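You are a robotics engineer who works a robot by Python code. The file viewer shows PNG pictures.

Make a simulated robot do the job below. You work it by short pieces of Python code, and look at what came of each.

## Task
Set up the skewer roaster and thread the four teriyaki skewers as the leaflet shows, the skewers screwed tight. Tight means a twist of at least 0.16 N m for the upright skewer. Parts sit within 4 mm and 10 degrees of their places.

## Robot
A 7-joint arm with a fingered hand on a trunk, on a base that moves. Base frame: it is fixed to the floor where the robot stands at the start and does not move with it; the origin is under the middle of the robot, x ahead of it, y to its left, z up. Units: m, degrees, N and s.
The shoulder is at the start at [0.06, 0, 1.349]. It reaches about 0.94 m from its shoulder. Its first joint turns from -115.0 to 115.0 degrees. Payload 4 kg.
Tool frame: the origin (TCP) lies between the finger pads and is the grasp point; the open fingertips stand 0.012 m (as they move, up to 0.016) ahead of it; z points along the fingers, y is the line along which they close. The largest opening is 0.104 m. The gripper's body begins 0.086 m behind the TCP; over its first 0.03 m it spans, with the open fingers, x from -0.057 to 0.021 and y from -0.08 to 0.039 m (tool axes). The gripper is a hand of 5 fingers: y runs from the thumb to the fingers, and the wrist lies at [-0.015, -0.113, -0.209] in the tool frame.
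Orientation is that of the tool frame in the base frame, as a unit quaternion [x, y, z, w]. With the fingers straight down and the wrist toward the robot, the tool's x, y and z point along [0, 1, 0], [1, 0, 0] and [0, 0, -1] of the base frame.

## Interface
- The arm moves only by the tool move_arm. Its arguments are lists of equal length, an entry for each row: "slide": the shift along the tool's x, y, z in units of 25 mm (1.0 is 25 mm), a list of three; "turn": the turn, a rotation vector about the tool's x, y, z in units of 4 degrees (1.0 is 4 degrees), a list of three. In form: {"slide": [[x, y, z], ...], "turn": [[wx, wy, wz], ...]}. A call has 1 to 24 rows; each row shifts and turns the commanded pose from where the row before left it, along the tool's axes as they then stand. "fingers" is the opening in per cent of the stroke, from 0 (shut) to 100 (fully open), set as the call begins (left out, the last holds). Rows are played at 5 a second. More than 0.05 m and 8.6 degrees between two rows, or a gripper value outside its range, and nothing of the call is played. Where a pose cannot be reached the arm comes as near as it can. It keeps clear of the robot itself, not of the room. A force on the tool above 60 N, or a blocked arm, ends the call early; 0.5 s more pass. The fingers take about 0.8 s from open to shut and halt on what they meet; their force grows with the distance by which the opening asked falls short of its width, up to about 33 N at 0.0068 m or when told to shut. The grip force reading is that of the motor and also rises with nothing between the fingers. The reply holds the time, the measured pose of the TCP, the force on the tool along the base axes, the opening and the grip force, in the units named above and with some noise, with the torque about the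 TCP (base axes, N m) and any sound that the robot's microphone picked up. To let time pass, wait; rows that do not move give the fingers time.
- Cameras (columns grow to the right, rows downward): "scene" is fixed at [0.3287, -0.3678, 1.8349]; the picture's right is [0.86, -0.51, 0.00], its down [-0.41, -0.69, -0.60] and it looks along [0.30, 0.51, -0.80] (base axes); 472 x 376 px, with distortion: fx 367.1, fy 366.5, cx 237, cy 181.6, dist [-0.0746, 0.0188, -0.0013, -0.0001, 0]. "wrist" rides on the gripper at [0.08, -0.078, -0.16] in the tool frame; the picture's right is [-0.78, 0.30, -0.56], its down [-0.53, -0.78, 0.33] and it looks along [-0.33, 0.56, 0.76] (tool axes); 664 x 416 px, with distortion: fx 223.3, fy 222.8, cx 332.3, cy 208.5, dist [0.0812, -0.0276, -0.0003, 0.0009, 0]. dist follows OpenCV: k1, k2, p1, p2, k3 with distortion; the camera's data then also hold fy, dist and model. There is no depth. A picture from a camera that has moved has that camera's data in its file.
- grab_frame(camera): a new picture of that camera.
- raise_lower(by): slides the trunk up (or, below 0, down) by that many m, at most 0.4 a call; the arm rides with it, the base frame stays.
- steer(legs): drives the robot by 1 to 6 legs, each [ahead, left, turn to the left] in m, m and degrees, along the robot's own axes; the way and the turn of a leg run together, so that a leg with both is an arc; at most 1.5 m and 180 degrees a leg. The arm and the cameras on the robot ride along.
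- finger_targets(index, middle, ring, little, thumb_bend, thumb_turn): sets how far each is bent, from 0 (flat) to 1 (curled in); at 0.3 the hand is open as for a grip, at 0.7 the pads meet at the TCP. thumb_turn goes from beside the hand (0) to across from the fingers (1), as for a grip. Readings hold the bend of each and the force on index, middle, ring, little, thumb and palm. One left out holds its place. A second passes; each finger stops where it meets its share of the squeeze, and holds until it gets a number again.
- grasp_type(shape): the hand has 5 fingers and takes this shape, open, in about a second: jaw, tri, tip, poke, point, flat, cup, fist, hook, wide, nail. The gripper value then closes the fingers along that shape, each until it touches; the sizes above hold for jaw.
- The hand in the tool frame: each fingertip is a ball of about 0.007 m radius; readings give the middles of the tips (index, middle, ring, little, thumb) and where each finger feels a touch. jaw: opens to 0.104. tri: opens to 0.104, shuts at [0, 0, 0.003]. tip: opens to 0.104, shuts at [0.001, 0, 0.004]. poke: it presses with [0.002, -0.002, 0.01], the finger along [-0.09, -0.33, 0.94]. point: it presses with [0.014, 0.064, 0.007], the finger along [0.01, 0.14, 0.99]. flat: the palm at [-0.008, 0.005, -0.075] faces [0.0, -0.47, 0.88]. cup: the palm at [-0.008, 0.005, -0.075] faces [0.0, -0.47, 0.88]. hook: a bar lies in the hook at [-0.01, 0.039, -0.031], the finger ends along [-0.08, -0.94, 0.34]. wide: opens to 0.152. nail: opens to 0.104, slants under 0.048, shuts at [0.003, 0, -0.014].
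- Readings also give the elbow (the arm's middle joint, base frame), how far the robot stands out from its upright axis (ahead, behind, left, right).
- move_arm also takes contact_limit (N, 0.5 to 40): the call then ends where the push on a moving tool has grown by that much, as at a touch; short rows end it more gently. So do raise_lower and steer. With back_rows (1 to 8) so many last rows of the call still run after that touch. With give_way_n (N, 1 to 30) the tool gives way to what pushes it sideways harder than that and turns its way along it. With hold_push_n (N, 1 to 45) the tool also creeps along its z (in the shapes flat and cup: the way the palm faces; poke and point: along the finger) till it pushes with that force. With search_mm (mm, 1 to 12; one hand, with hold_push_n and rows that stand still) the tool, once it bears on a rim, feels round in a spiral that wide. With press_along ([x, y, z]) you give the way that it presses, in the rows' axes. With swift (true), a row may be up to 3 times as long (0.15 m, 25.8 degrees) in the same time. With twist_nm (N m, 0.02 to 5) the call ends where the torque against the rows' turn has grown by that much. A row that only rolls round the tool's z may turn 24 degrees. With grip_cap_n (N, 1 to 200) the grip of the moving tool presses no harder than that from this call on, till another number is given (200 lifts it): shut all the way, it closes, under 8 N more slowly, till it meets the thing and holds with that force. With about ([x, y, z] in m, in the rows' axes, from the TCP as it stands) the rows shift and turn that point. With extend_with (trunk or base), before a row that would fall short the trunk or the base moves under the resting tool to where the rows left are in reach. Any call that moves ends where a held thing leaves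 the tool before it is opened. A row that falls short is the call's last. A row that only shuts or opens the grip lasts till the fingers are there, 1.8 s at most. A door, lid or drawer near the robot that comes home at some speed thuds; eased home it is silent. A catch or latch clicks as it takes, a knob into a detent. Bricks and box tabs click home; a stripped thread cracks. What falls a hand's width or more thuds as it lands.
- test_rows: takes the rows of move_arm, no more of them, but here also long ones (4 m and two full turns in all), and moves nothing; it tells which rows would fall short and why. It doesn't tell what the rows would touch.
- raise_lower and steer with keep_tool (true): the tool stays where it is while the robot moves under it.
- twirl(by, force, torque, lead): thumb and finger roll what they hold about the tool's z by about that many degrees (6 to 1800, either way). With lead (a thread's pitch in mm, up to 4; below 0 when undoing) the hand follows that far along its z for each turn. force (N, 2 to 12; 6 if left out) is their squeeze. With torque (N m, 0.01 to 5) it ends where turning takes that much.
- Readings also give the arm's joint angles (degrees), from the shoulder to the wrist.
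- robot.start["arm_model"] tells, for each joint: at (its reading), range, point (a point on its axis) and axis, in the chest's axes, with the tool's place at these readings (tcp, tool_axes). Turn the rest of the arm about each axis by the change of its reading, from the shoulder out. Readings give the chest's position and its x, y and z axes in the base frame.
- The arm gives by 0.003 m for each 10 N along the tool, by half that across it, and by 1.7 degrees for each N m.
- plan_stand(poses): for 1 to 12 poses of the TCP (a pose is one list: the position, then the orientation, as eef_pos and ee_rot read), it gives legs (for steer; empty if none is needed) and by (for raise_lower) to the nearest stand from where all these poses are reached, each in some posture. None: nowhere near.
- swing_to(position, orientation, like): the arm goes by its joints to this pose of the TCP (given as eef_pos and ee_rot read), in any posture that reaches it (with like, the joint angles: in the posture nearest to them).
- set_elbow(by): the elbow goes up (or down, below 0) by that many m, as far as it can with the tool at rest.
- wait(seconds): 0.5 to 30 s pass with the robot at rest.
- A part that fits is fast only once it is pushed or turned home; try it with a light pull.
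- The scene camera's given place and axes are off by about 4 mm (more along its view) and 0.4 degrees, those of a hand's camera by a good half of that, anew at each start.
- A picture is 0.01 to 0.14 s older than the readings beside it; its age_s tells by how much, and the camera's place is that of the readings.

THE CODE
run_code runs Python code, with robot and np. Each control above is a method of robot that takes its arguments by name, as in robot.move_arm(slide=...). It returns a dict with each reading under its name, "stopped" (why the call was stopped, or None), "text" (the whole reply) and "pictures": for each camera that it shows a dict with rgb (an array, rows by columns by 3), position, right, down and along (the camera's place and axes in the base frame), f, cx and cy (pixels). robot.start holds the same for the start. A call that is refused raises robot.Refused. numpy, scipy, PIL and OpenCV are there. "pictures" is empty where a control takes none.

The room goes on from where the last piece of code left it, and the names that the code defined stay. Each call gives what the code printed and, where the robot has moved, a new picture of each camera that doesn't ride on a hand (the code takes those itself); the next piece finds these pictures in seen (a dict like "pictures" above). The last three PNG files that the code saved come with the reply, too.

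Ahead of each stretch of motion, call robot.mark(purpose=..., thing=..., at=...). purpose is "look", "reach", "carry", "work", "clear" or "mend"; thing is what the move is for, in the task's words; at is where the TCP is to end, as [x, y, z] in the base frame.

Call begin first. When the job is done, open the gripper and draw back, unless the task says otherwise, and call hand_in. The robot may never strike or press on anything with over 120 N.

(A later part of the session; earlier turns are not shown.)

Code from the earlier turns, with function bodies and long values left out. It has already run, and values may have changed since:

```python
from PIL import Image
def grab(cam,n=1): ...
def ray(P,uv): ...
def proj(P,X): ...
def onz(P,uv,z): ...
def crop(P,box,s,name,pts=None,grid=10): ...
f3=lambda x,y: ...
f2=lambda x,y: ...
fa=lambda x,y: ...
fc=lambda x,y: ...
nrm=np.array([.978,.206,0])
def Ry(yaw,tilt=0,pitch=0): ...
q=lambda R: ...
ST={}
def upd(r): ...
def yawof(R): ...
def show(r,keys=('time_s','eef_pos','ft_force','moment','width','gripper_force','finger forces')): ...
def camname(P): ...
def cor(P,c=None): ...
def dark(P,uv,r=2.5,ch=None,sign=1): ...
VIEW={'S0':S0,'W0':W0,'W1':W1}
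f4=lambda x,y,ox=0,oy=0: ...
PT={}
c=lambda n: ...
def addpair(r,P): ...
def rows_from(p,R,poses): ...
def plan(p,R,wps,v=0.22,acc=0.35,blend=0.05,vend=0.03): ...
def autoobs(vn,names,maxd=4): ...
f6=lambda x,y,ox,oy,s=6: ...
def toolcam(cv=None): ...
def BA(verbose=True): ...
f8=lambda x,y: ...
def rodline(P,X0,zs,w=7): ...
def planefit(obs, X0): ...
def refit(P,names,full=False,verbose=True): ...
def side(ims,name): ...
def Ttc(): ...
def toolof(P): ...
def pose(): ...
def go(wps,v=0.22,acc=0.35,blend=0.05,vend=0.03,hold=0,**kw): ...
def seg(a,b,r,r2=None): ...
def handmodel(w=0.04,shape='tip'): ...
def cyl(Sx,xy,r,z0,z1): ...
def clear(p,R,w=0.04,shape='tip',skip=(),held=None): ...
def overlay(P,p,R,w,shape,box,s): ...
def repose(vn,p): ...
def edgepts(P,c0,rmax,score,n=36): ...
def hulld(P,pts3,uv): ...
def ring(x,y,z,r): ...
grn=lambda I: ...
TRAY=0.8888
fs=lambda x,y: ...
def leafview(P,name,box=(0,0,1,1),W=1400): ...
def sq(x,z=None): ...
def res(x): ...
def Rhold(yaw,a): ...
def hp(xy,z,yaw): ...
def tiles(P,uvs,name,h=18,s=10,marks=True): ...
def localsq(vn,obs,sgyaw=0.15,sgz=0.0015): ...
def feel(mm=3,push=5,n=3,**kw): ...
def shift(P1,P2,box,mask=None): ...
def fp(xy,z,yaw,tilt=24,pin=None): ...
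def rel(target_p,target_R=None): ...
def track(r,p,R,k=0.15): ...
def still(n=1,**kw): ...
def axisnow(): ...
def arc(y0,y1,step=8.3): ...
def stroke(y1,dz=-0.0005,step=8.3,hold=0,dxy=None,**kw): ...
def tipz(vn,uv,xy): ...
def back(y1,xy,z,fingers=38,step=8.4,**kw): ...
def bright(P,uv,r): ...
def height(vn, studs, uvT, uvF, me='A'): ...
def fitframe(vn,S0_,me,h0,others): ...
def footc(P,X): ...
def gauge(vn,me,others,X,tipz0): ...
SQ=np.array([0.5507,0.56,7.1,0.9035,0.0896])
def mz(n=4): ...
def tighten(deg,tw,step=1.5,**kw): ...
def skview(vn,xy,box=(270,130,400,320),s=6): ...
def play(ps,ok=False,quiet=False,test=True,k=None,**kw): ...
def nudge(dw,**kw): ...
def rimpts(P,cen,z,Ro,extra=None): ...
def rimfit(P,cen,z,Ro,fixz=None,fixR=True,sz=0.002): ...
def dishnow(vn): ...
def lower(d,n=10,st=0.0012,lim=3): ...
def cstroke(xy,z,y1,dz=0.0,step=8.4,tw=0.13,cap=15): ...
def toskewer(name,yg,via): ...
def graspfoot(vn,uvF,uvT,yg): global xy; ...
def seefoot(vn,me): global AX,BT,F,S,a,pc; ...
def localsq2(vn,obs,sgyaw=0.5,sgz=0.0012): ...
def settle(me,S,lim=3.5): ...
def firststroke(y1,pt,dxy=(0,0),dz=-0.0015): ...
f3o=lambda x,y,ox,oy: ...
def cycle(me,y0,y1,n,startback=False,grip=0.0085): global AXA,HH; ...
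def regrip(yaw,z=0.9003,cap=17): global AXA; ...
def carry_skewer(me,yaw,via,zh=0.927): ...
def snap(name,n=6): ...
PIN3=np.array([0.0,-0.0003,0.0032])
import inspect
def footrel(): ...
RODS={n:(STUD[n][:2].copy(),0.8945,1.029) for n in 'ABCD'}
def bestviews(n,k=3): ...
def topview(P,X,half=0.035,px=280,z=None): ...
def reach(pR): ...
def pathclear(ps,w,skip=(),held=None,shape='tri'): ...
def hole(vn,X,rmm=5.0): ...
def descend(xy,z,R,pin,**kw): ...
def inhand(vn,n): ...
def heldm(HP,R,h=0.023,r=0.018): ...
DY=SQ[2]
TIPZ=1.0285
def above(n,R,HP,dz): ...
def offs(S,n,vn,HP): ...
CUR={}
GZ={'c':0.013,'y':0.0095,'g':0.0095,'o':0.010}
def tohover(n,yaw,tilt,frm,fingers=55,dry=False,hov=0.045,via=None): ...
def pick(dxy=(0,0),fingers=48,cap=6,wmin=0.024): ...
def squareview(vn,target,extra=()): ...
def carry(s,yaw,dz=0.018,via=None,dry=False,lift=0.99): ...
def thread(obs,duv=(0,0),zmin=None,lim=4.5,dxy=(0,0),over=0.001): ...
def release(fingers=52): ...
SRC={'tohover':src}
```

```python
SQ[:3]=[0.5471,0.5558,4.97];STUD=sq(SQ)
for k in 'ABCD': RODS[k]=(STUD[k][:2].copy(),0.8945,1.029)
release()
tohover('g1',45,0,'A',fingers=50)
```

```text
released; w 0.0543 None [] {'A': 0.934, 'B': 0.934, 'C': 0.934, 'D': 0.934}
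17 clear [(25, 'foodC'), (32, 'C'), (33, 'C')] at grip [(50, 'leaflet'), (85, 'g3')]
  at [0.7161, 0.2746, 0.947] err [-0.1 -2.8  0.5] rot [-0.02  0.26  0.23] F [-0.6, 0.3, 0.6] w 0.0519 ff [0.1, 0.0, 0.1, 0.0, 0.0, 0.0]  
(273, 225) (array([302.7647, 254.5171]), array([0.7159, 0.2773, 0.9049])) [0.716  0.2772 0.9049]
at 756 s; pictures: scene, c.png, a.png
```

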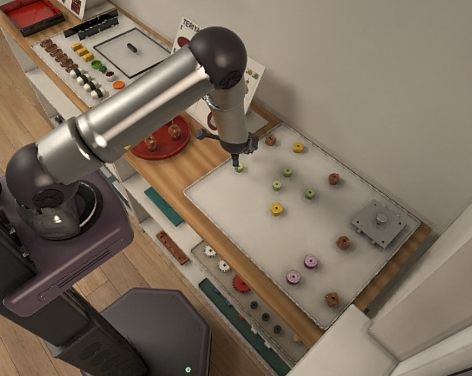

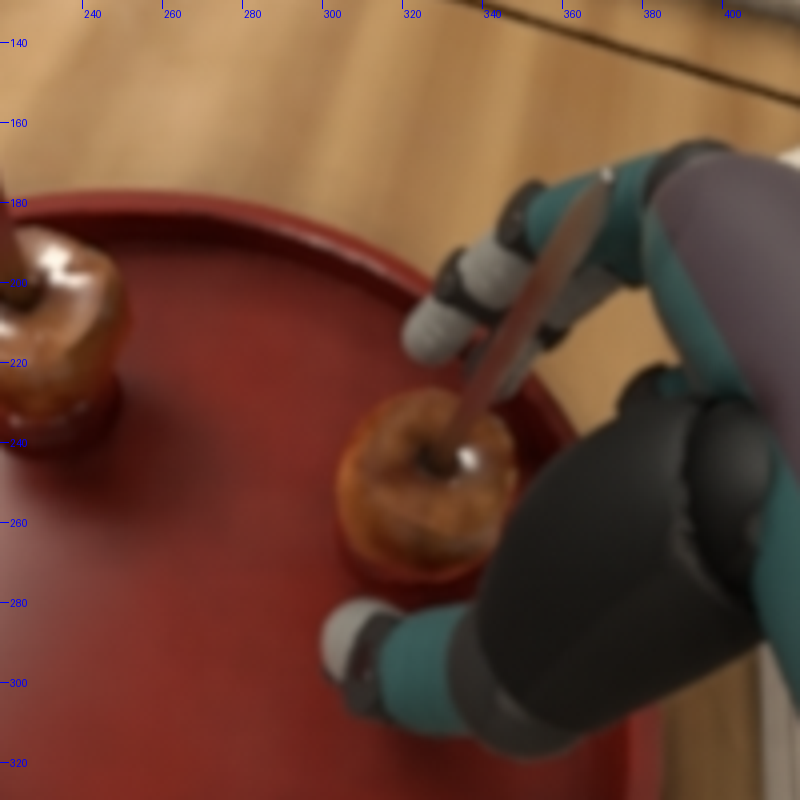

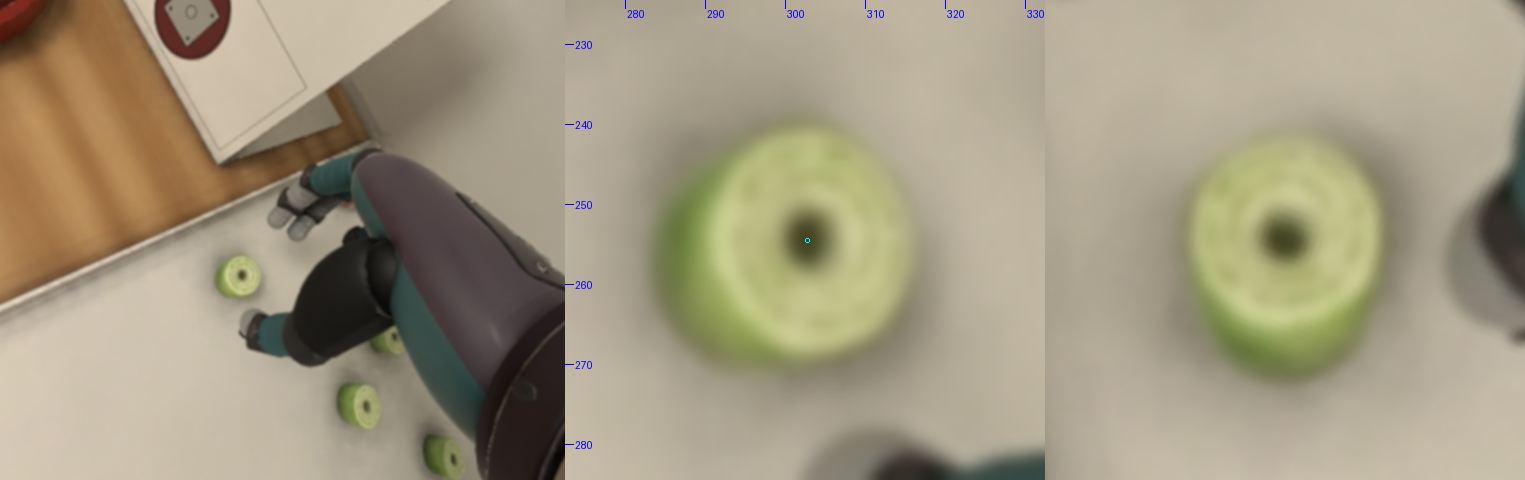

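```python
GZ.update(g=0.010,y=0.010,o=0.0105)
pick(fingers=44,wmin=0.02)
carry('A',25)
```

```text
at [0.7188, 0.2806, 0.8995] err [ 1.9  2.  -2.4] rot [-0.02  0.26  0.23] F [-0.6, -0.2, 0.2] w 0.0462 ff [0.0, 0.1, 0.1, 0.1, 0.0, 0.1]  
  at [0.7187, 0.2807, 0.8996] err [ 1.4  1.6 -1.8] rot [-0.01  0.2   0.18] F [-0.03, 0.05, 0.04] w 0.0227 ff [0.4, 2.3, 0.0, 0.0, 2.5, 0.0]  
  tips [0.0096, 0.0133, 0.0028] [-0.0077, 0.0191, 0.0037] [-0.0006, -0.0194, 0.0036] [None, [-0.0081, 0.0138, 0.0042], None, None, [-0.0007, -0.0132, 0.0029]]
  hole px [332.4 251.2] top [-0.0034 -0.0014 -0.0053] at pinch height [-0.0034 -0.0014  0.0032] finger mid y -0.0016 pinch above tray 0.0076
  HP [-0.0031 -0.0015  0.0108]
14 clear [(13, 'A'), (16, 'A'), (28, 'C'), (30, 'A')]
  at [0.5876, 0.6102, 1.0567] err [-0.3  2.4 -0.6] rot [-0.16 -0.04  0.16] F [0.1, 0.2, -0.5] w 0.0207 ff [0.7, 4.6, 0.1, 0.1, 5.4, 0.0]  
  tips [0.0087, 0.0129, 0.0027] [-0.0089, 0.0187, 0.0033] [-0.0006, -0.0178, 0.0027]
(302, 247) (223, 341) (360, 316) 
[('A', 0.125, (314.0, 259.5)), ('B', 0.125, (234.5, 352.6)), ('C', 0.125, (371.5, 327.6))]
at 763 s; pictures: scene, a.png, b.png
```

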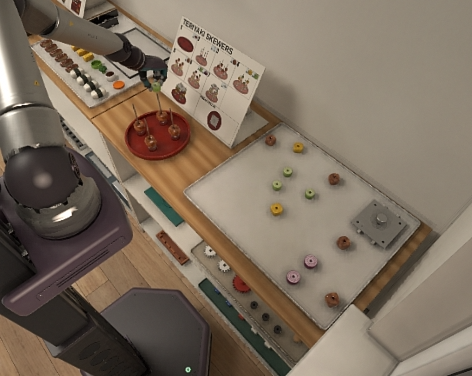

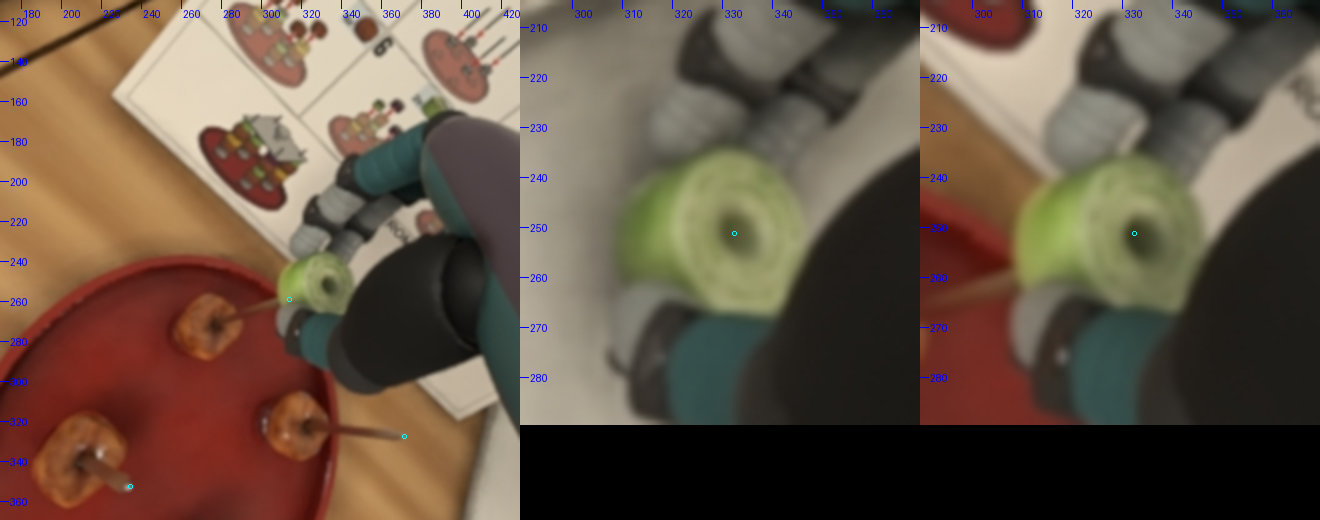

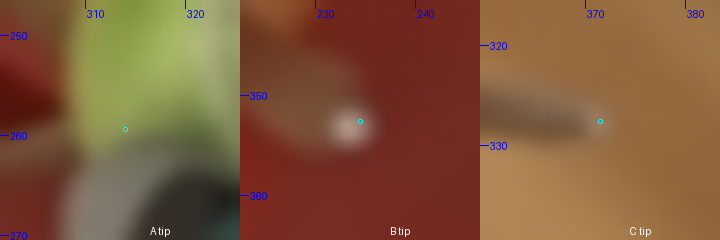

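```python
CUR['HP']=np.array([-0.0047,-0.0004,0.012])
r=thread([('B',0.125,(233.5,353.3)),('C',0.125,(371.3,327.9))],zmin=0.076,lim=3.5)
```

```text
[0.5465 0.5561 5.0075 0.9038] [ 0.   0.  -0.1  0.   0.   0.2]
  tip minus hole [ -2.1  -1.1 -15.9]
  at [0.5864, 0.6073, 0.9633] err [ 0.8 -1.1 -1.7] rot [ 0.05 -0.07  0.05] F [-0.3, -0.9, -0.2] w 0.0198 ff [0.6, 4.7, 0.0, 0.0, 5.5, 0.0]  
  short by -1.7 mm depth 77.7 [0.0087, 0.0129, 0.0027] [-0.0089, 0.0187, 0.0033] [-0.0006, -0.0178, 0.0027] [-0.02, 0.05, -0.01]
at 767 s; pictures: scene, a.png
```

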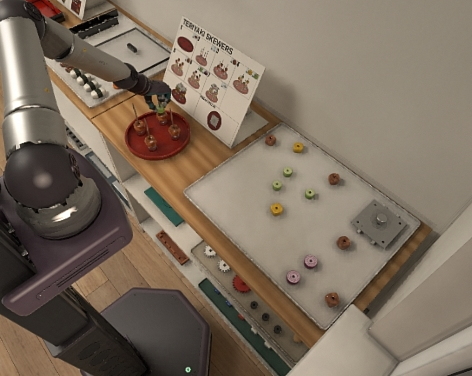

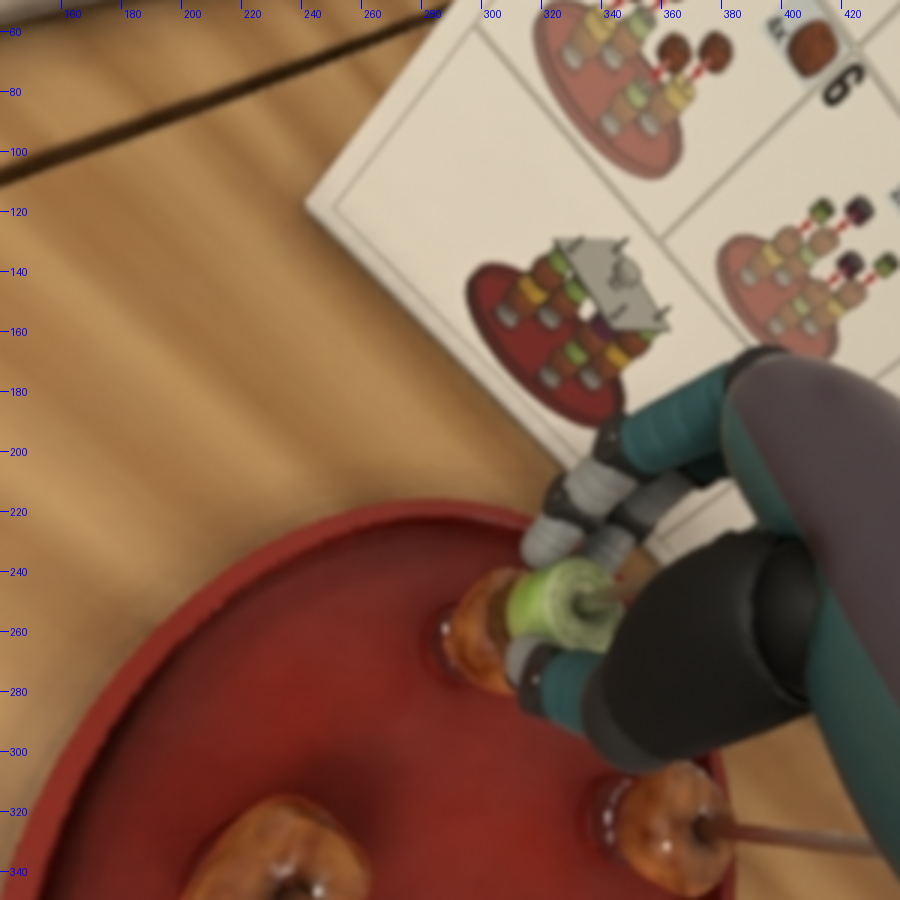

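```python
release(48)
tohover('y1',40,0,'A',fingers=52,dry=True)
```

```text
released; w 0.0499 None [] {'A': 0.9495, 'B': 0.934, 'C': 0.934, 'D': 0.934}
19 clear [(-9, 'leaflet'), (4, 'leaflet'), (5, 'leaflet')] at grip [(11, 'wallB'), (54, 'g2')]
19 every row is in reach
at 769 s; pictures: scene, c.png
```

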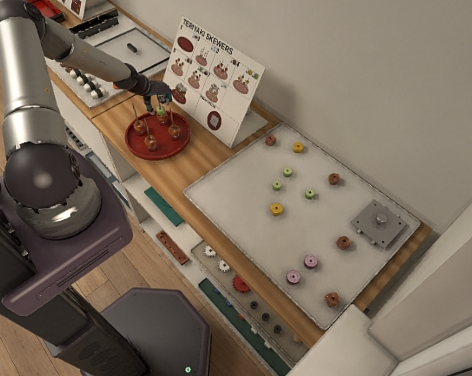

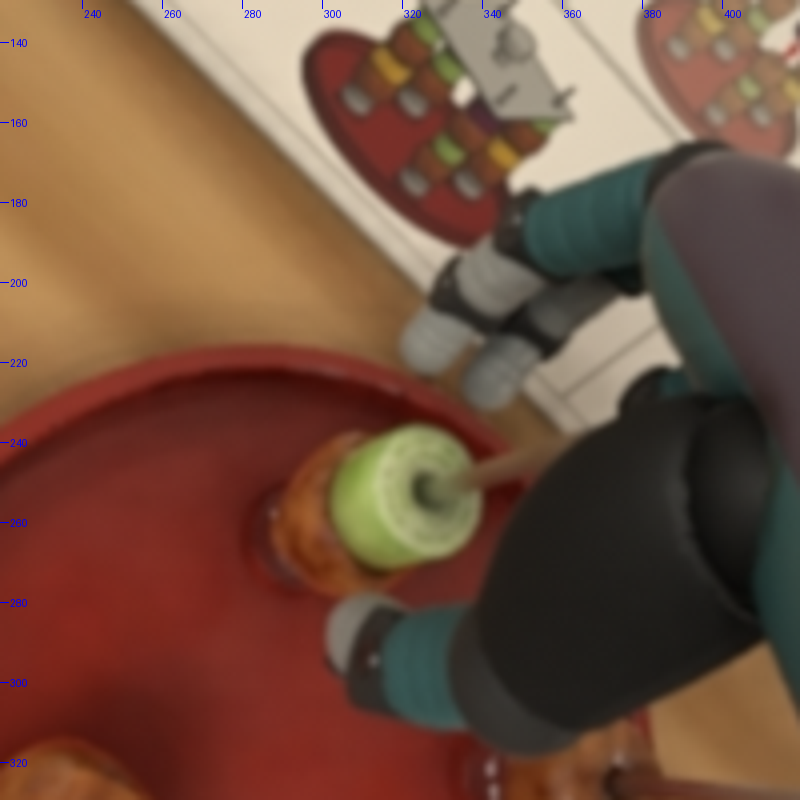

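```python
for y in range(-50,51,10): print(y,clear(*fp(PT['y1'][:2],TRAY+0.010,y,0,PIN3),0.048,'tri',skip=('y1',))[:3],clear(*fp(PT['y1'][:2],TRAY+0.055,y,0,PIN3),0.05,'tri',skip=('y1',))[:2])
tohover('y1',-10,0,'A',fingers=48,dry=True,via=(0.80,0.24,1.07))
P=VIEW['F1'];Q=c('F1')
pts=[proj(Q,np.r_[nrm[:2]*d+np.array([-0.206,0.978])*s,0.887])[0] for d in (1.0,1.02,1.04) for s in np.arange(-0.2,0.15,0.05)]
crop(P,(0,0,330,170),4,'a.png',pts,grid=20)
```

```text
-50 [(10, 'wallB'), (23, 'leaflet'), (31, 'c1')] [(10, 'wallB'), (34, 'leaflet')]
-40 [(27, 'wallB'), (32, 'c1'), (40, 'leaflet')] [(27, 'wallB'), (32, 'leaflet')]
-30 [(22, 'wallB'), (34, 'leaflet'), (35, 'c1')] [(19, 'leaflet'), (22, 'wallB')]
-20 [(19, 'wallB'), (24, 'leaflet'), (39, 'c1')] [(15, 'leaflet'), (18, 'wallB')]
-10 [(16, 'wallB'), (22, 'leaflet'), (44, 'c1')] [(16, 'wallB'), (21, 'leaflet')]
0 [(15, 'wallB'), (30, 'leaflet'), (50, 'c1')] [(14, 'wallB'), (35, 'leaflet')]
10 [(15, 'wallB'), (45, 'leaflet'), (57, 'c1')] [(15, 'wallB'), (53, 'leaflet')]
20 [(15, 'wallB'), (58, 'g2'), (63, 'c1')] [(14, 'wallB'), (72, 'c1')]
30 [(15, 'wallB'), (56, 'g2'), (70, 'c1')] [(15, 'wallB'), (74, 'g2')]
40 [(11, 'wallB'), (55, 'g2'), (70, 'c1')] [(11, 'wallB'), (74, 'g2')]
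50 [(8, 'wallB'), (57, 'g2'), (64, 'c1')] [(8, 'wallB'), (71, 'c1')]
20 clear [(16, 'wallB'), (24, 'leaflet'), (30, 'B')] at grip [(16, 'wallB'), (22, 'leaflet')]
20 every row is in reach
at 769 s; pictures: scene, a.png
```

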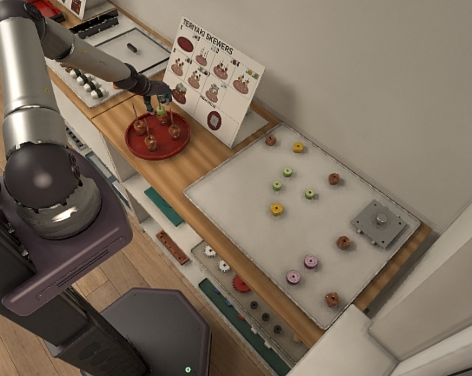

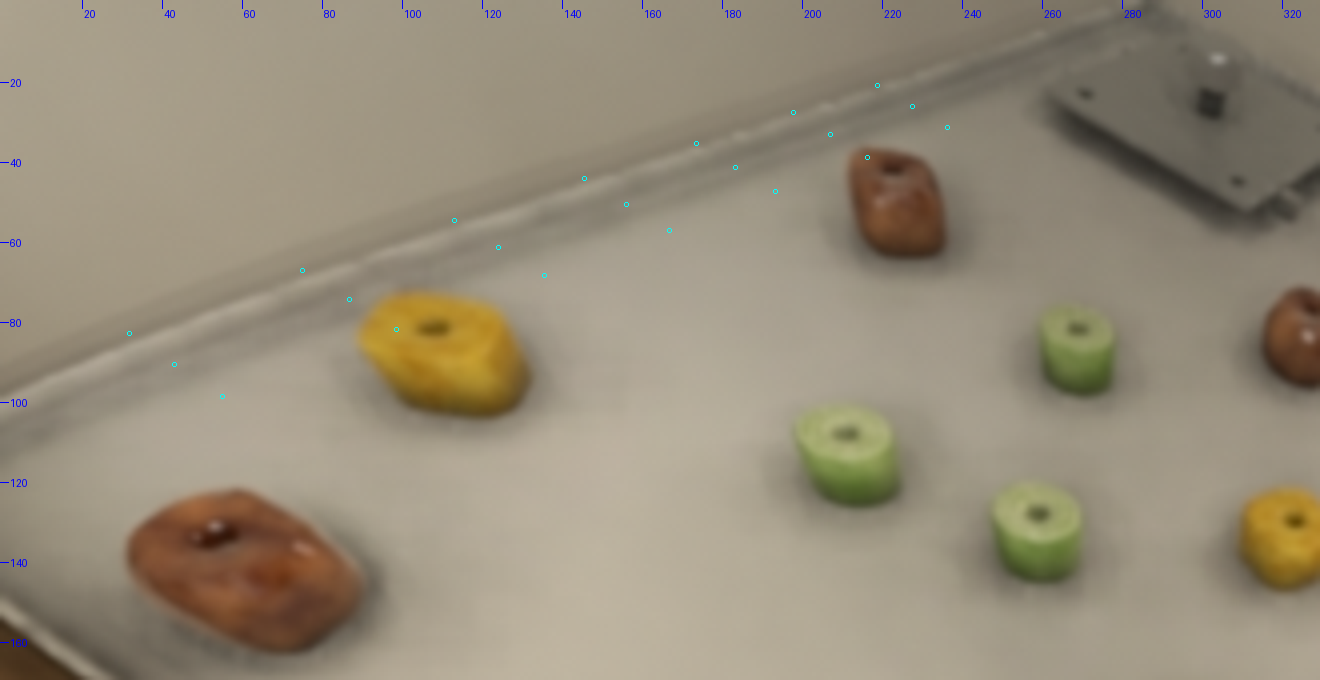

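```python
ims=[]
for vn,box in (('Hg1',(330,90,450,210)),('Hc3',(370,70,490,190))):
    P=VIEW[vn];Q=c(vn)
    pts=[proj(Q,np.r_[nrm[:2]*d+np.array([-0.206,0.978])*s,0.887])[0] for d in (1.02,1.04) for s in np.arange(0.1,0.45,0.03)]
    ims.append(crop(P,box,6,None,pts,grid=20))
side(ims,'a.png')
```

```text
at 769 s; pictures: a.png
```

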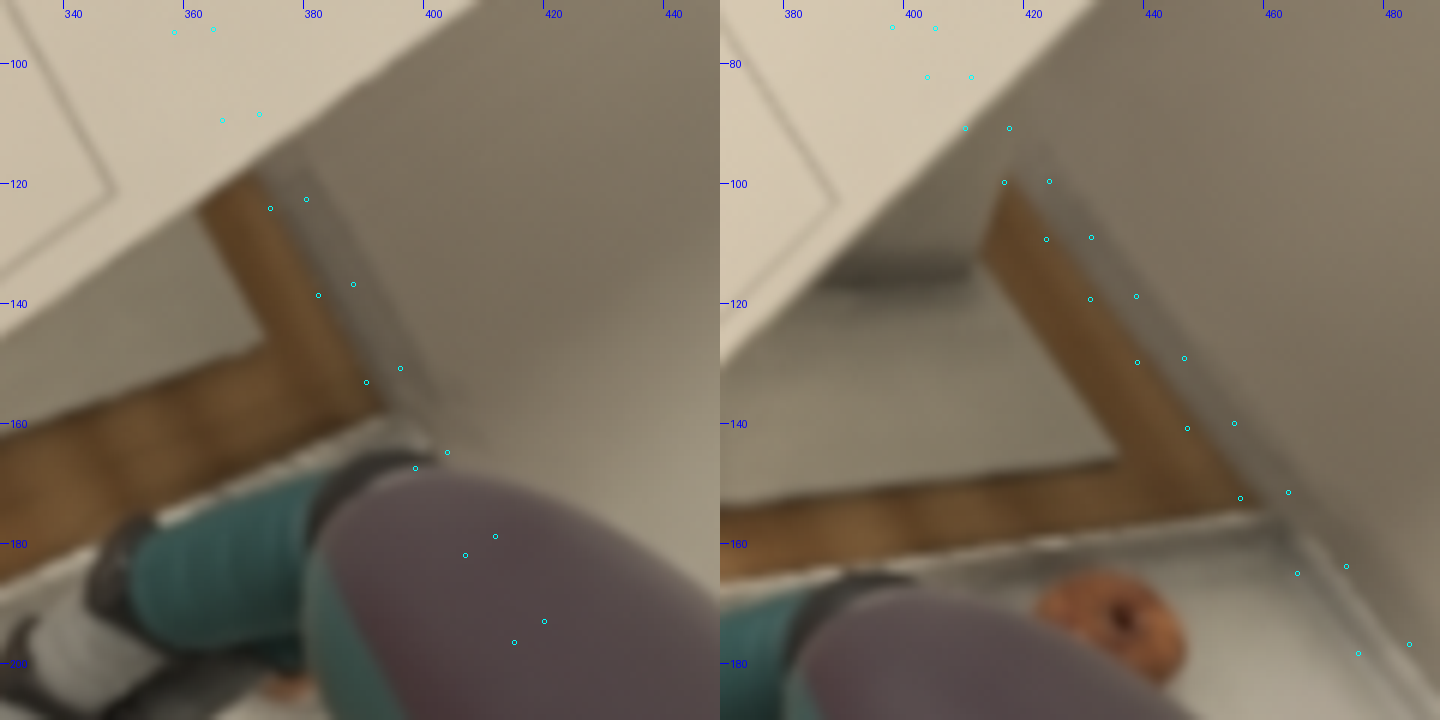

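```python
def enh(im):
    a=np.asarray(im).astype(float);lo,hi=np.percentile(a,(8,97));return Image.fromarray(np.clip((a-lo)/(hi-lo)*255,0,255).astype(np.uint8))
Ps=grab('scene',12);VIEW['S9']=Ps
side([enh(crop(Ps,(372,150,472,280),6,None,grid=10)),enh(crop(VIEW['Hc5'],(440,110,664,305),4,None,grid=20))],'a.png')
```

```text
at 769 s; pictures: a.png
```

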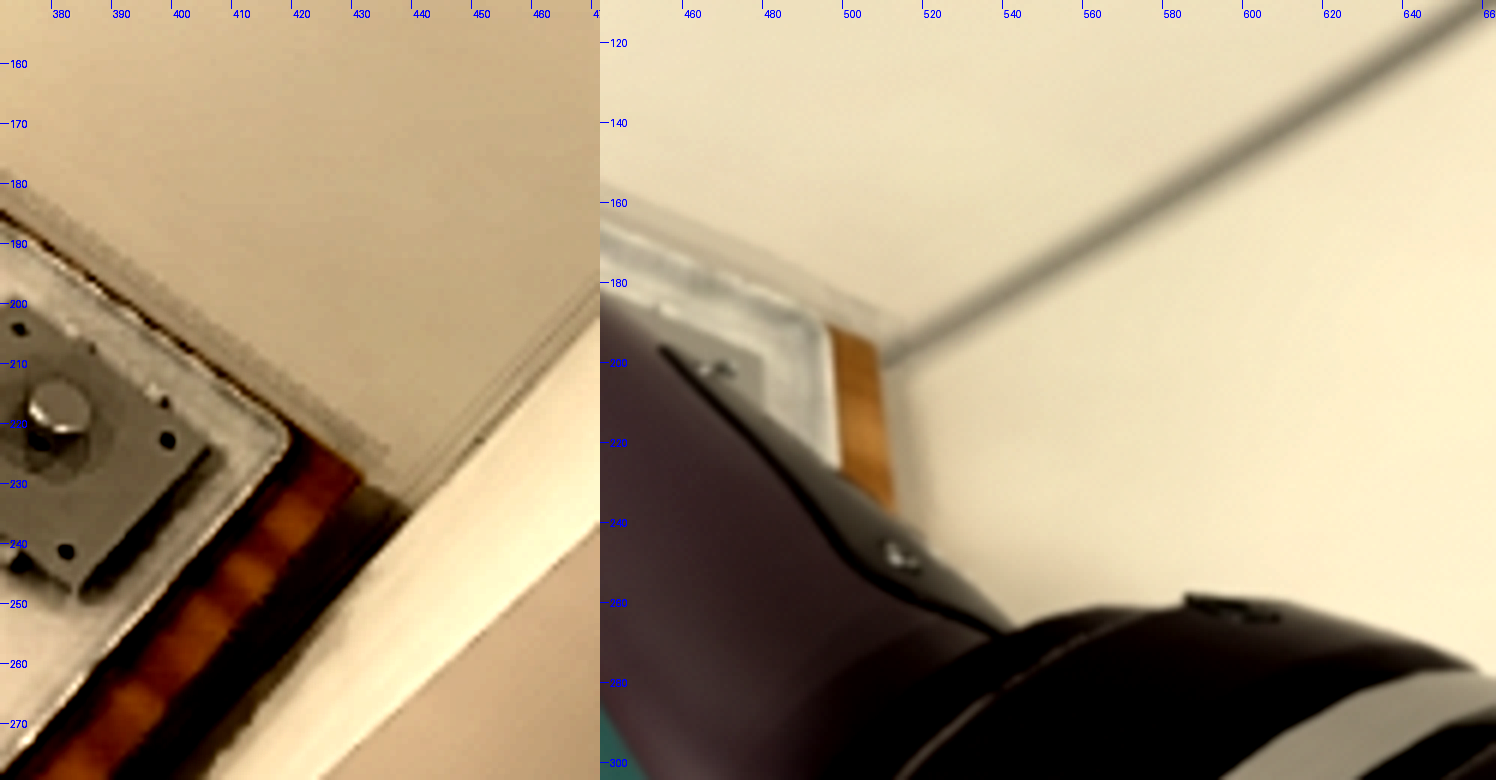

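```python
def vplane(Q,uv):
    o,d=ray(Q,uv);n=np.array([-d[1],d[0]]);n/=np.linalg.norm(n);return n,n@o[:2]
tn=np.array([-0.206,0.978])
for us in [(451.5,223),(470,202)]:
    for uw in [(520,196),(600,151),(650,118.5)]:
        n1,c1_=vplane(c('S9'),us);n2,c2_=vplane(c('Hc5'),uw);X=np.linalg.solve([n1,n2],[c1_,c2_]);print(X,X@nrm[:2],X@tn)
X=onz(c('S9'),(432,229.5),0.887);print('counter corner',X[:2]@nrm[:2],X[:2]@tn)
X=onz(c('Hc5'),(509,194.5),0.887);print('counter corner',X[:2]@nrm[:2],X[:2]@tn)
```

```text
[ 1.1361 -0.2364] 1.0623718773003255 -0.4652323590396716
[ 1.1325 -0.237 ] 1.0587718191994797 -0.4650729263400708
[ 1.1351 -0.2366] 1.0613947315328824 -0.4651890850192966
[ 1.1336 -0.2351] 1.0601967868229438 -0.46346714131473576
[ 1.13   -0.2357] 1.0566284284542076 -0.4633164208665073
[ 1.1326 -0.2353] 1.0592282643917261 -0.4634262328296936
counter corner 1.0307935973560858 -0.436659386456077
counter corner 1.0334656631659045 -0.42861240710852244
at 769 s; pictures: none, as the robot has not moved
```

```python
src=inspect.getsource(clear).replace("1.04-Sx","1.052-Sx");exec(src);SRC['clear']=src
tohover('y1',36,0,'A',fingers=52,via=(0.80,0.24,1.07))
```

```text
20 clear [(25, 'wallB'), (30, 'B'), (34, 'B')] at grip [(25, 'wallB'), (54, 'g2')]
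  at [0.9365, 0.2517, 0.9466] err [-0.7  0.3 -0.4] rot [ 0.1  -0.31 -0.26] F [-0.3, 0.9, 0.0] w 0.0537 ff [0.1, 0.1, 0.0, 0.0, 0.0, 0.0]  
(273, 228) (array([304.3527, 258.5599]), array([0.9378, 0.2499, 0.9026])) [0.937  0.2512 0.9026]
at 774 s; pictures: scene, a.png
```

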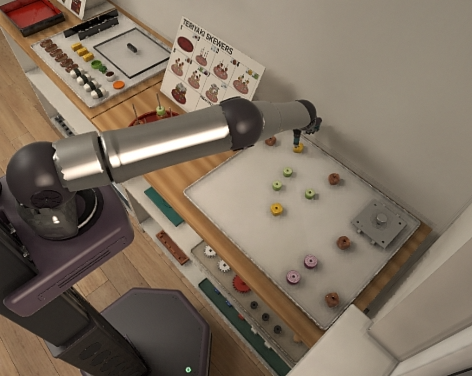

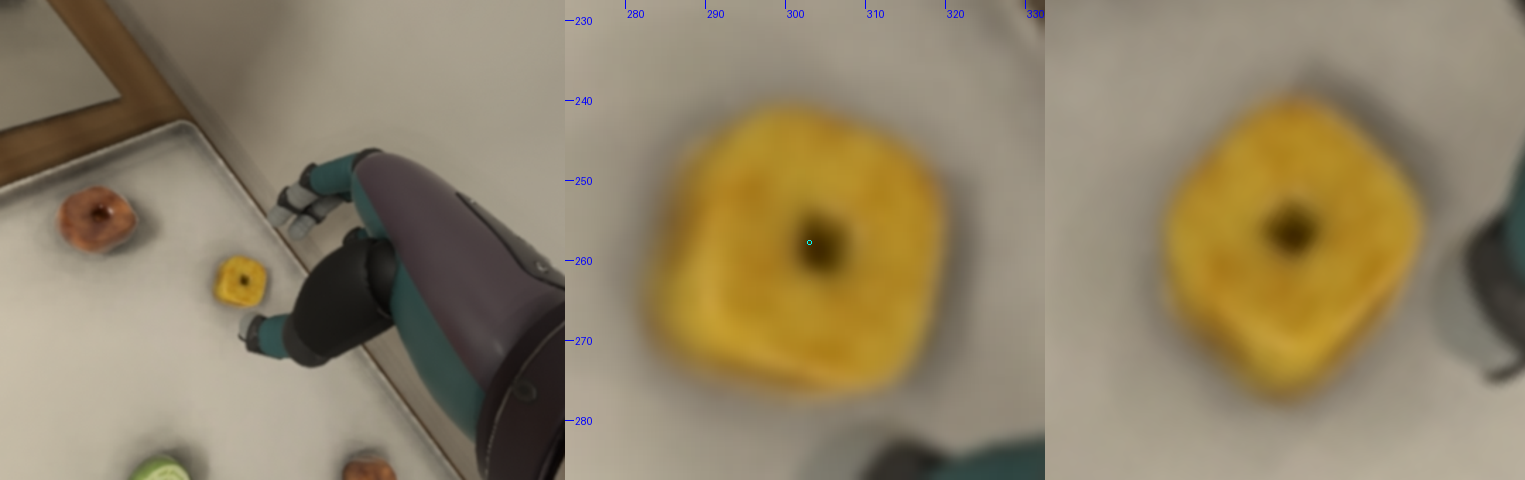

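```python
def circ():
    f=np.array(ST['r']['fingertips'])[[0,1,4],:2];x=np.linalg.solve(2*(f[:2]-f[2]),(f[:2]**2).sum(1)-(f[2]**2).sum());return x,np.linalg.norm(f[2]-x)
CUR['R']=Ry(42,0)
pick(fingers=47,wmin=0.02);print(circ())
carry('B',DY-3,via=(0.73,0.30,1.085));print(circ())
```

```text
at [0.9403, 0.2497, 0.9008] err [ 1.6 -1.4 -1.3] rot [-0.01  0.26 -0.05] F [-0.1, 0.2, -0.4] w 0.0488 ff [0.0, 0.0, 0.0, 0.0, 0.1, 0.1]  
  at [0.9404, 0.2496, 0.9009] err [ 1.4 -1.2 -0.9] rot [-0.06  0.1  -0.04] F [0.04, -0.05, 0.25] w 0.0261 ff [2.8, 1.8, 0.1, 0.1, 4.6, 0.0]  
  tips [0.0088, 0.0191, 0.0038] [-0.0095, 0.0181, 0.004] [0.0002, -0.0237, 0.003] [[0.0052, 0.015, 0.0034], [-0.0083, 0.0129, 0.0038], None, None, [-0.0005, -0.0183, 0.0031]]
  hole px [325.  248.6] top [ 0.0022 -0.0011 -0.0016] at pinch height [ 0.0022 -0.0011  0.0032] finger mid y -0.0026 pinch above tray 0.0089
  HP [ 0.0025 -0.0022  0.0121]
(array([ 0.0008, -0.0015]), np.float64(0.022160170548631))
20 clear [(13, 'B'), (16, 'B'), (21, 'wallB'), (21, 'wallB')]
  at [0.5013, 0.595, 1.0594] err [0.5 0.8 0.8] rot [-0.25  0.24  0.31] F [0.2, 0.4, -0.3] w 0.0264 ff [4.0, 2.7, 0.0, 0.0, 6.3, 0.0]  
  tips [0.0088, 0.0191, 0.0038] [-0.0095, 0.0181, 0.004] [0.001, -0.0239, 0.0022]
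(319, 174) (294, 245) (373, 210) (363, 280) 
[('A', 0.125, (331.3, 186.0)), ('B', 0.125, (306.5, 256.7)), ('C', 0.125, (385.3, 222.4)), ('D', 0.125, (374.6, 291.5))]
(array([ 0.0008, -0.0016]), np.float64(0.02225294986326834))
at 783 s; pictures: scene, a.png, b.png
```

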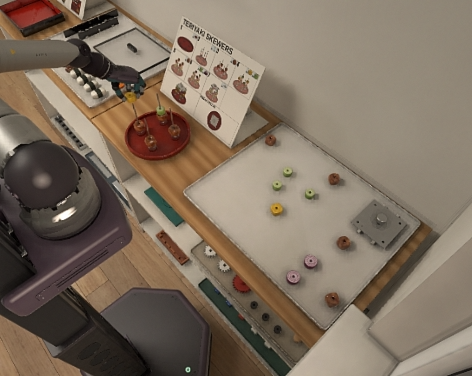

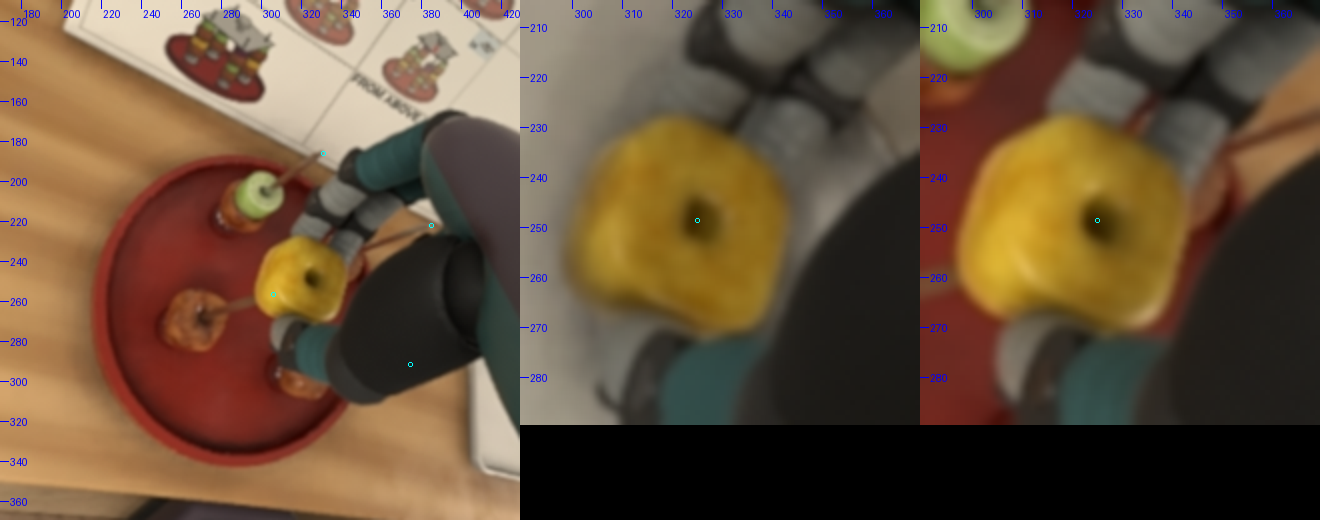

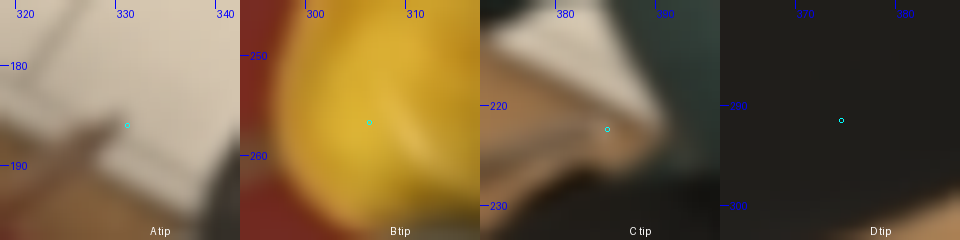

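```python
src=inspect.getsource(thread).replace("sgyaw=1,","sgyaw=0.3,");exec(src);SRC['thread']=src
CUR['HP']=np.array([0.0016,-0.0014,0.0121])
r=thread([('A',0.125,(330.9,185.3)),('C',0.125,(385.0,221.9))],zmin=0.076,lim=3.5)
```

```text
[0.5474 0.5566 4.9492 0.9037] [ 0.   0.1 -0.  -0.1 -0.1  0.1]
  tip minus hole [ -0.9   0.9 -18.6]
  at [0.502, 0.5957, 0.964] err [ 1.8  0.  -0.5] rot [ 0.01 -0.17 -0.31] F [-0.9, -0.5, -0.1] w 0.0256 ff [3.4, 2.7, 0.1, 0.0, 6.4, 0.0]  
  short by -0.5 mm depth 76.5 [0.0088, 0.0191, 0.0038] [-0.0095, 0.0181, 0.004] [0.001, -0.0239, 0.0022] [-0.01, -0.04, 0.03]
at 787 s; pictures: scene, a.png
```

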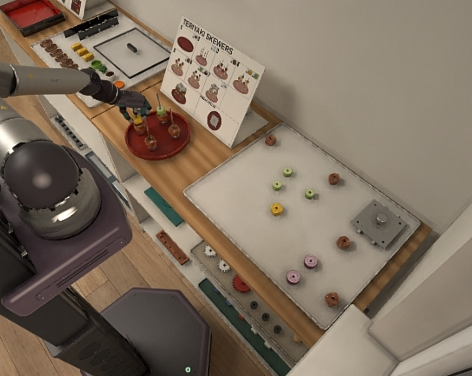

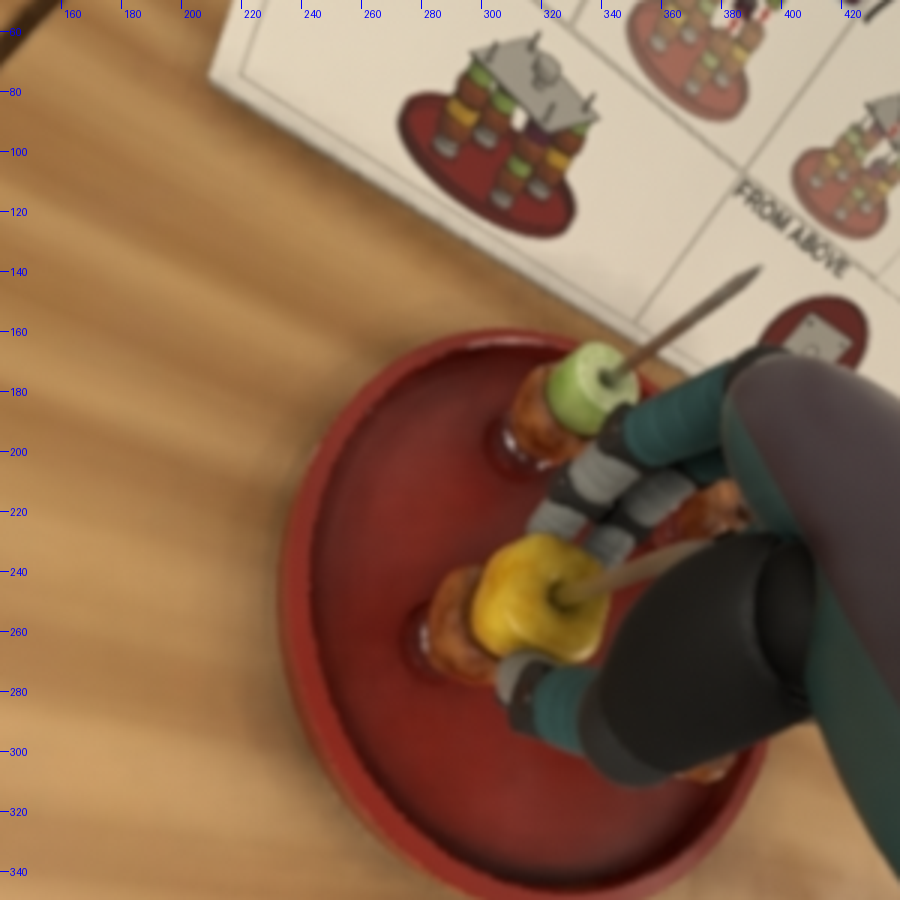

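```python
def hz(vn,uv,tipuv):
    Q=c(vn);T=onz(Q,tipuv,TIPZ);zs=np.arange(0.9,1.03,.0002);U=proj(Q,np.c_[np.tile(T[:2],(len(zs),1)),zs]);e=np.linalg.norm(U-uv,axis=1);return round(zs[np.argmin(e)],4),round(e.min(),2),T
print('A leek top',hz('Uy1',(341.7,175.7),(393,138.5)))
release(50)
tohover('y2',-3,0,'B',fingers=52)
```

```text
A leek top (np.float64(0.9578), np.float64(0.67), array([0.5879, 0.6066, 1.0285]))
  released; w 0.0519 None [] {'A': 0.9495, 'B': 0.9495, 'C': 0.934, 'D': 0.934}
21 clear [(28, 'A'), (28, 'A'), (35, 'y2')] at grip [(47, 'g3'), (58, 'g4')]
  at [0.7305, 0.0773, 0.9445] err [-1.6 -3.  -2.5] rot [ 0.    0.16 -0.24] F [1.3, 0.0, -0.1] w 0.0537 ff [0.0, 0.1, 0.0, 0.0, 0.1, 0.0]  
(272, 224) (array([301.3599, 253.8472]), array([0.732 , 0.0812, 0.9036])) [0.7318 0.0803 0.9036]
at 794 s; pictures: scene, c.png, a.png
```

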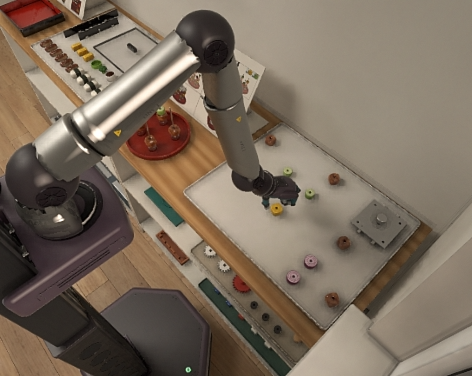

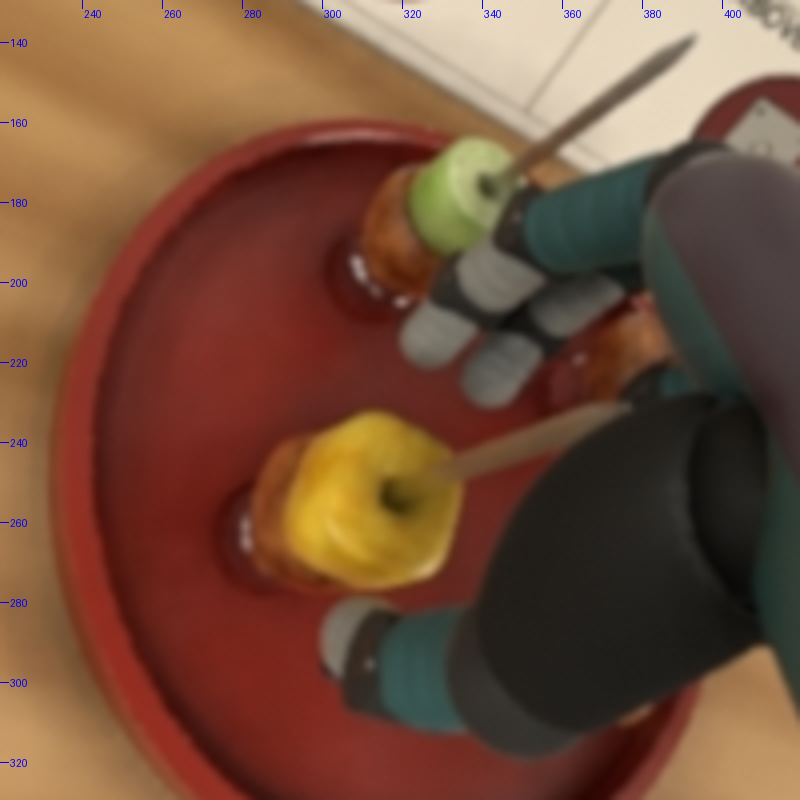

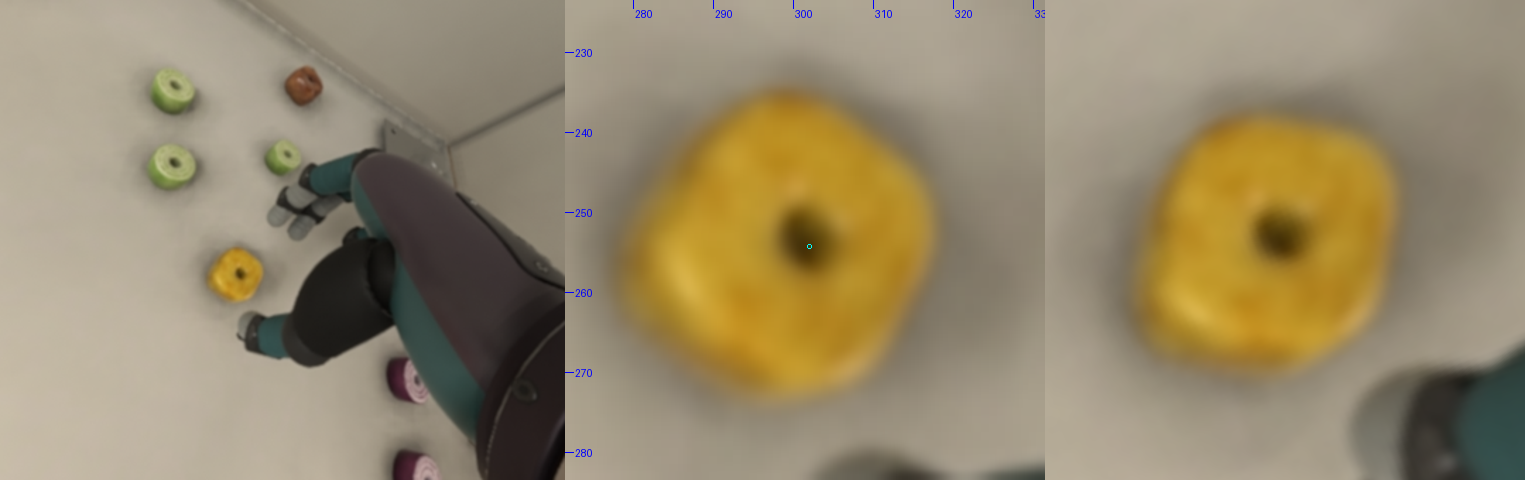

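```python
CUR['R']=Ry(-7,0)
pick(fingers=47,wmin=0.02);print(circ())
carry('C',DY+2);print(circ())
```

```text
at [0.7336, 0.0822, 0.9049] err [0.1 0.9 2.5] rot [-0.09 -0.08 -0.06] F [0.3, -0.2, -0.1] w 0.049 ff [0.0, 0.0, 0.1, 0.0, 0.0, 0.1]  
  at [0.7334, 0.082, 0.9045] err [-0.1  0.5  1.6] rot [-0.07 -0.06 -0.04] F [0.09, -0.15, 0.34] w 0.0287 ff [0.2, 2.3, 0.0, 0.1, 2.4, 0.0]  
  tips [0.0092, 0.0181, 0.0037] [-0.0084, 0.0201, 0.0041] [0.0009, -0.0233, 0.0032] [None, [-0.0067, 0.0154, 0.0043], None, None, [-0.0019, -0.0172, 0.0034]]
  hole px [328.7 253.1] top [-0.0039 -0.0017  0.0009] at pinch height [-0.0039 -0.0017  0.0032] finger mid y -0.0021 pinch above tray 0.0125
  HP [-0.0036 -0.002   0.0157]
(array([-0.0019, -0.0012]), np.float64(0.022272484346546703))
17 clear [(13, 'C'), (15, 'C'), (29, 'C'), (51, 'g3')]
  at [0.5964, 0.5201, 1.0651] err [-0.8  1.2  2.9] rot [-0.08 -0.09 -0.15] F [0.0, 0.0, -0.9] w 0.0254 ff [0.9, 2.7, 0.0, 0.0, 3.4, 0.0]  
  tips [0.0087, 0.0178, 0.0048] [-0.0088, 0.0197, 0.0042] [0.0009, -0.0233, 0.0032]
(213, 197) (122, 311) (298, 248) (251, 358) 
[('A', 0.125, (224.7, 209.0)), ('B', 0.125, (133.6, 322.8)), ('C', 0.125, (309.7, 259.8)), ('D', 0.125, (263.1, 370.3))]
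(array([-0.0022, -0.0014]), np.float64(0.02210990994887658))
at 801 s; pictures: scene, a.png, b.png
```

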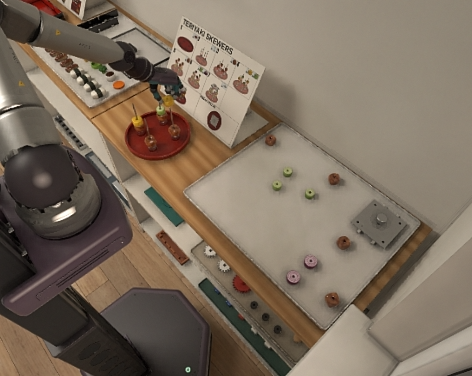

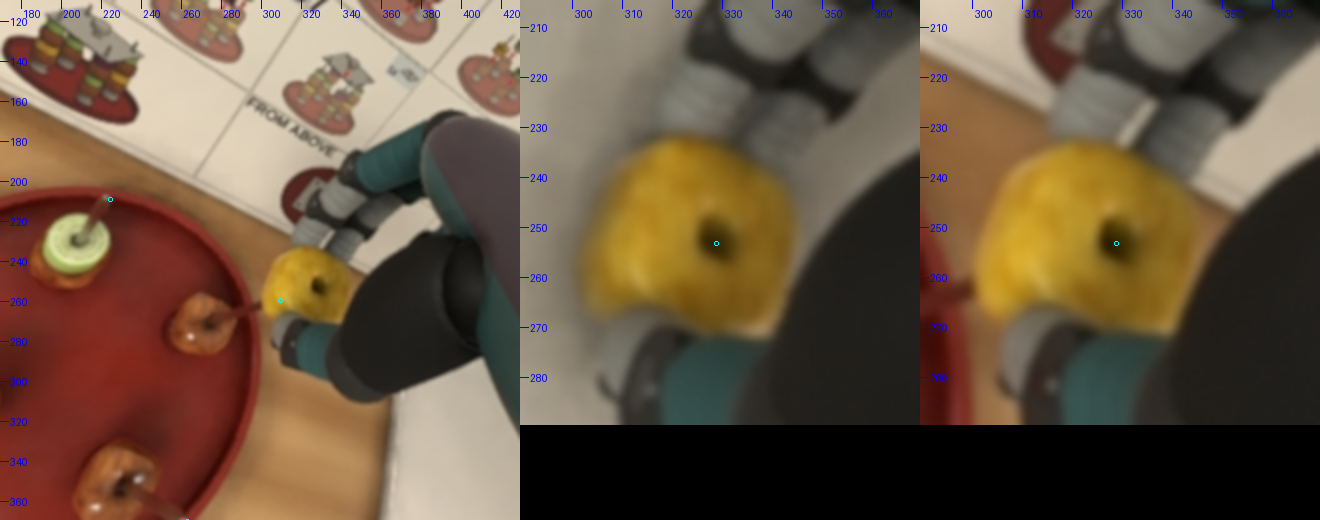

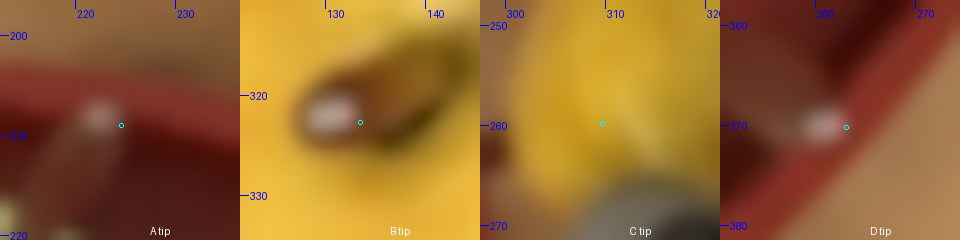

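```python
CUR['HP']=np.array([-0.0027,-0.0019,0.0150])
r=thread([('A',0.125,(222.4,208.2)),('B',0.125,(130.6,322.1)),('D',0.125,(260.9,370.1))],zmin=0.079,lim=3.0)
```

```text
[0.5467 0.5574 4.9653 0.9032] [ 0.7  0.3 -0.6  0.2  0.1 -0.6 -0.  -0.2]
  tip minus hole [  0.3  -0.6 -21.9]
  at [0.5951, 0.5174, 0.9617] err [-1.9 -1.8 -1.7] rot [-0.02 -0.03 -0.04] F [0.4, 0.0, -1.3] w 0.026 ff [1.5, 2.8, 0.0, 0.0, 3.6, 0.0]  
  short by -1.7 mm depth 80.7 [0.0078, 0.0171, 0.0032] [-0.0088, 0.0197, 0.0042] [0.0009, -0.0233, 0.0032] [-0.02, 0.01, -0.04]
at 806 s; pictures: scene, a.png
```

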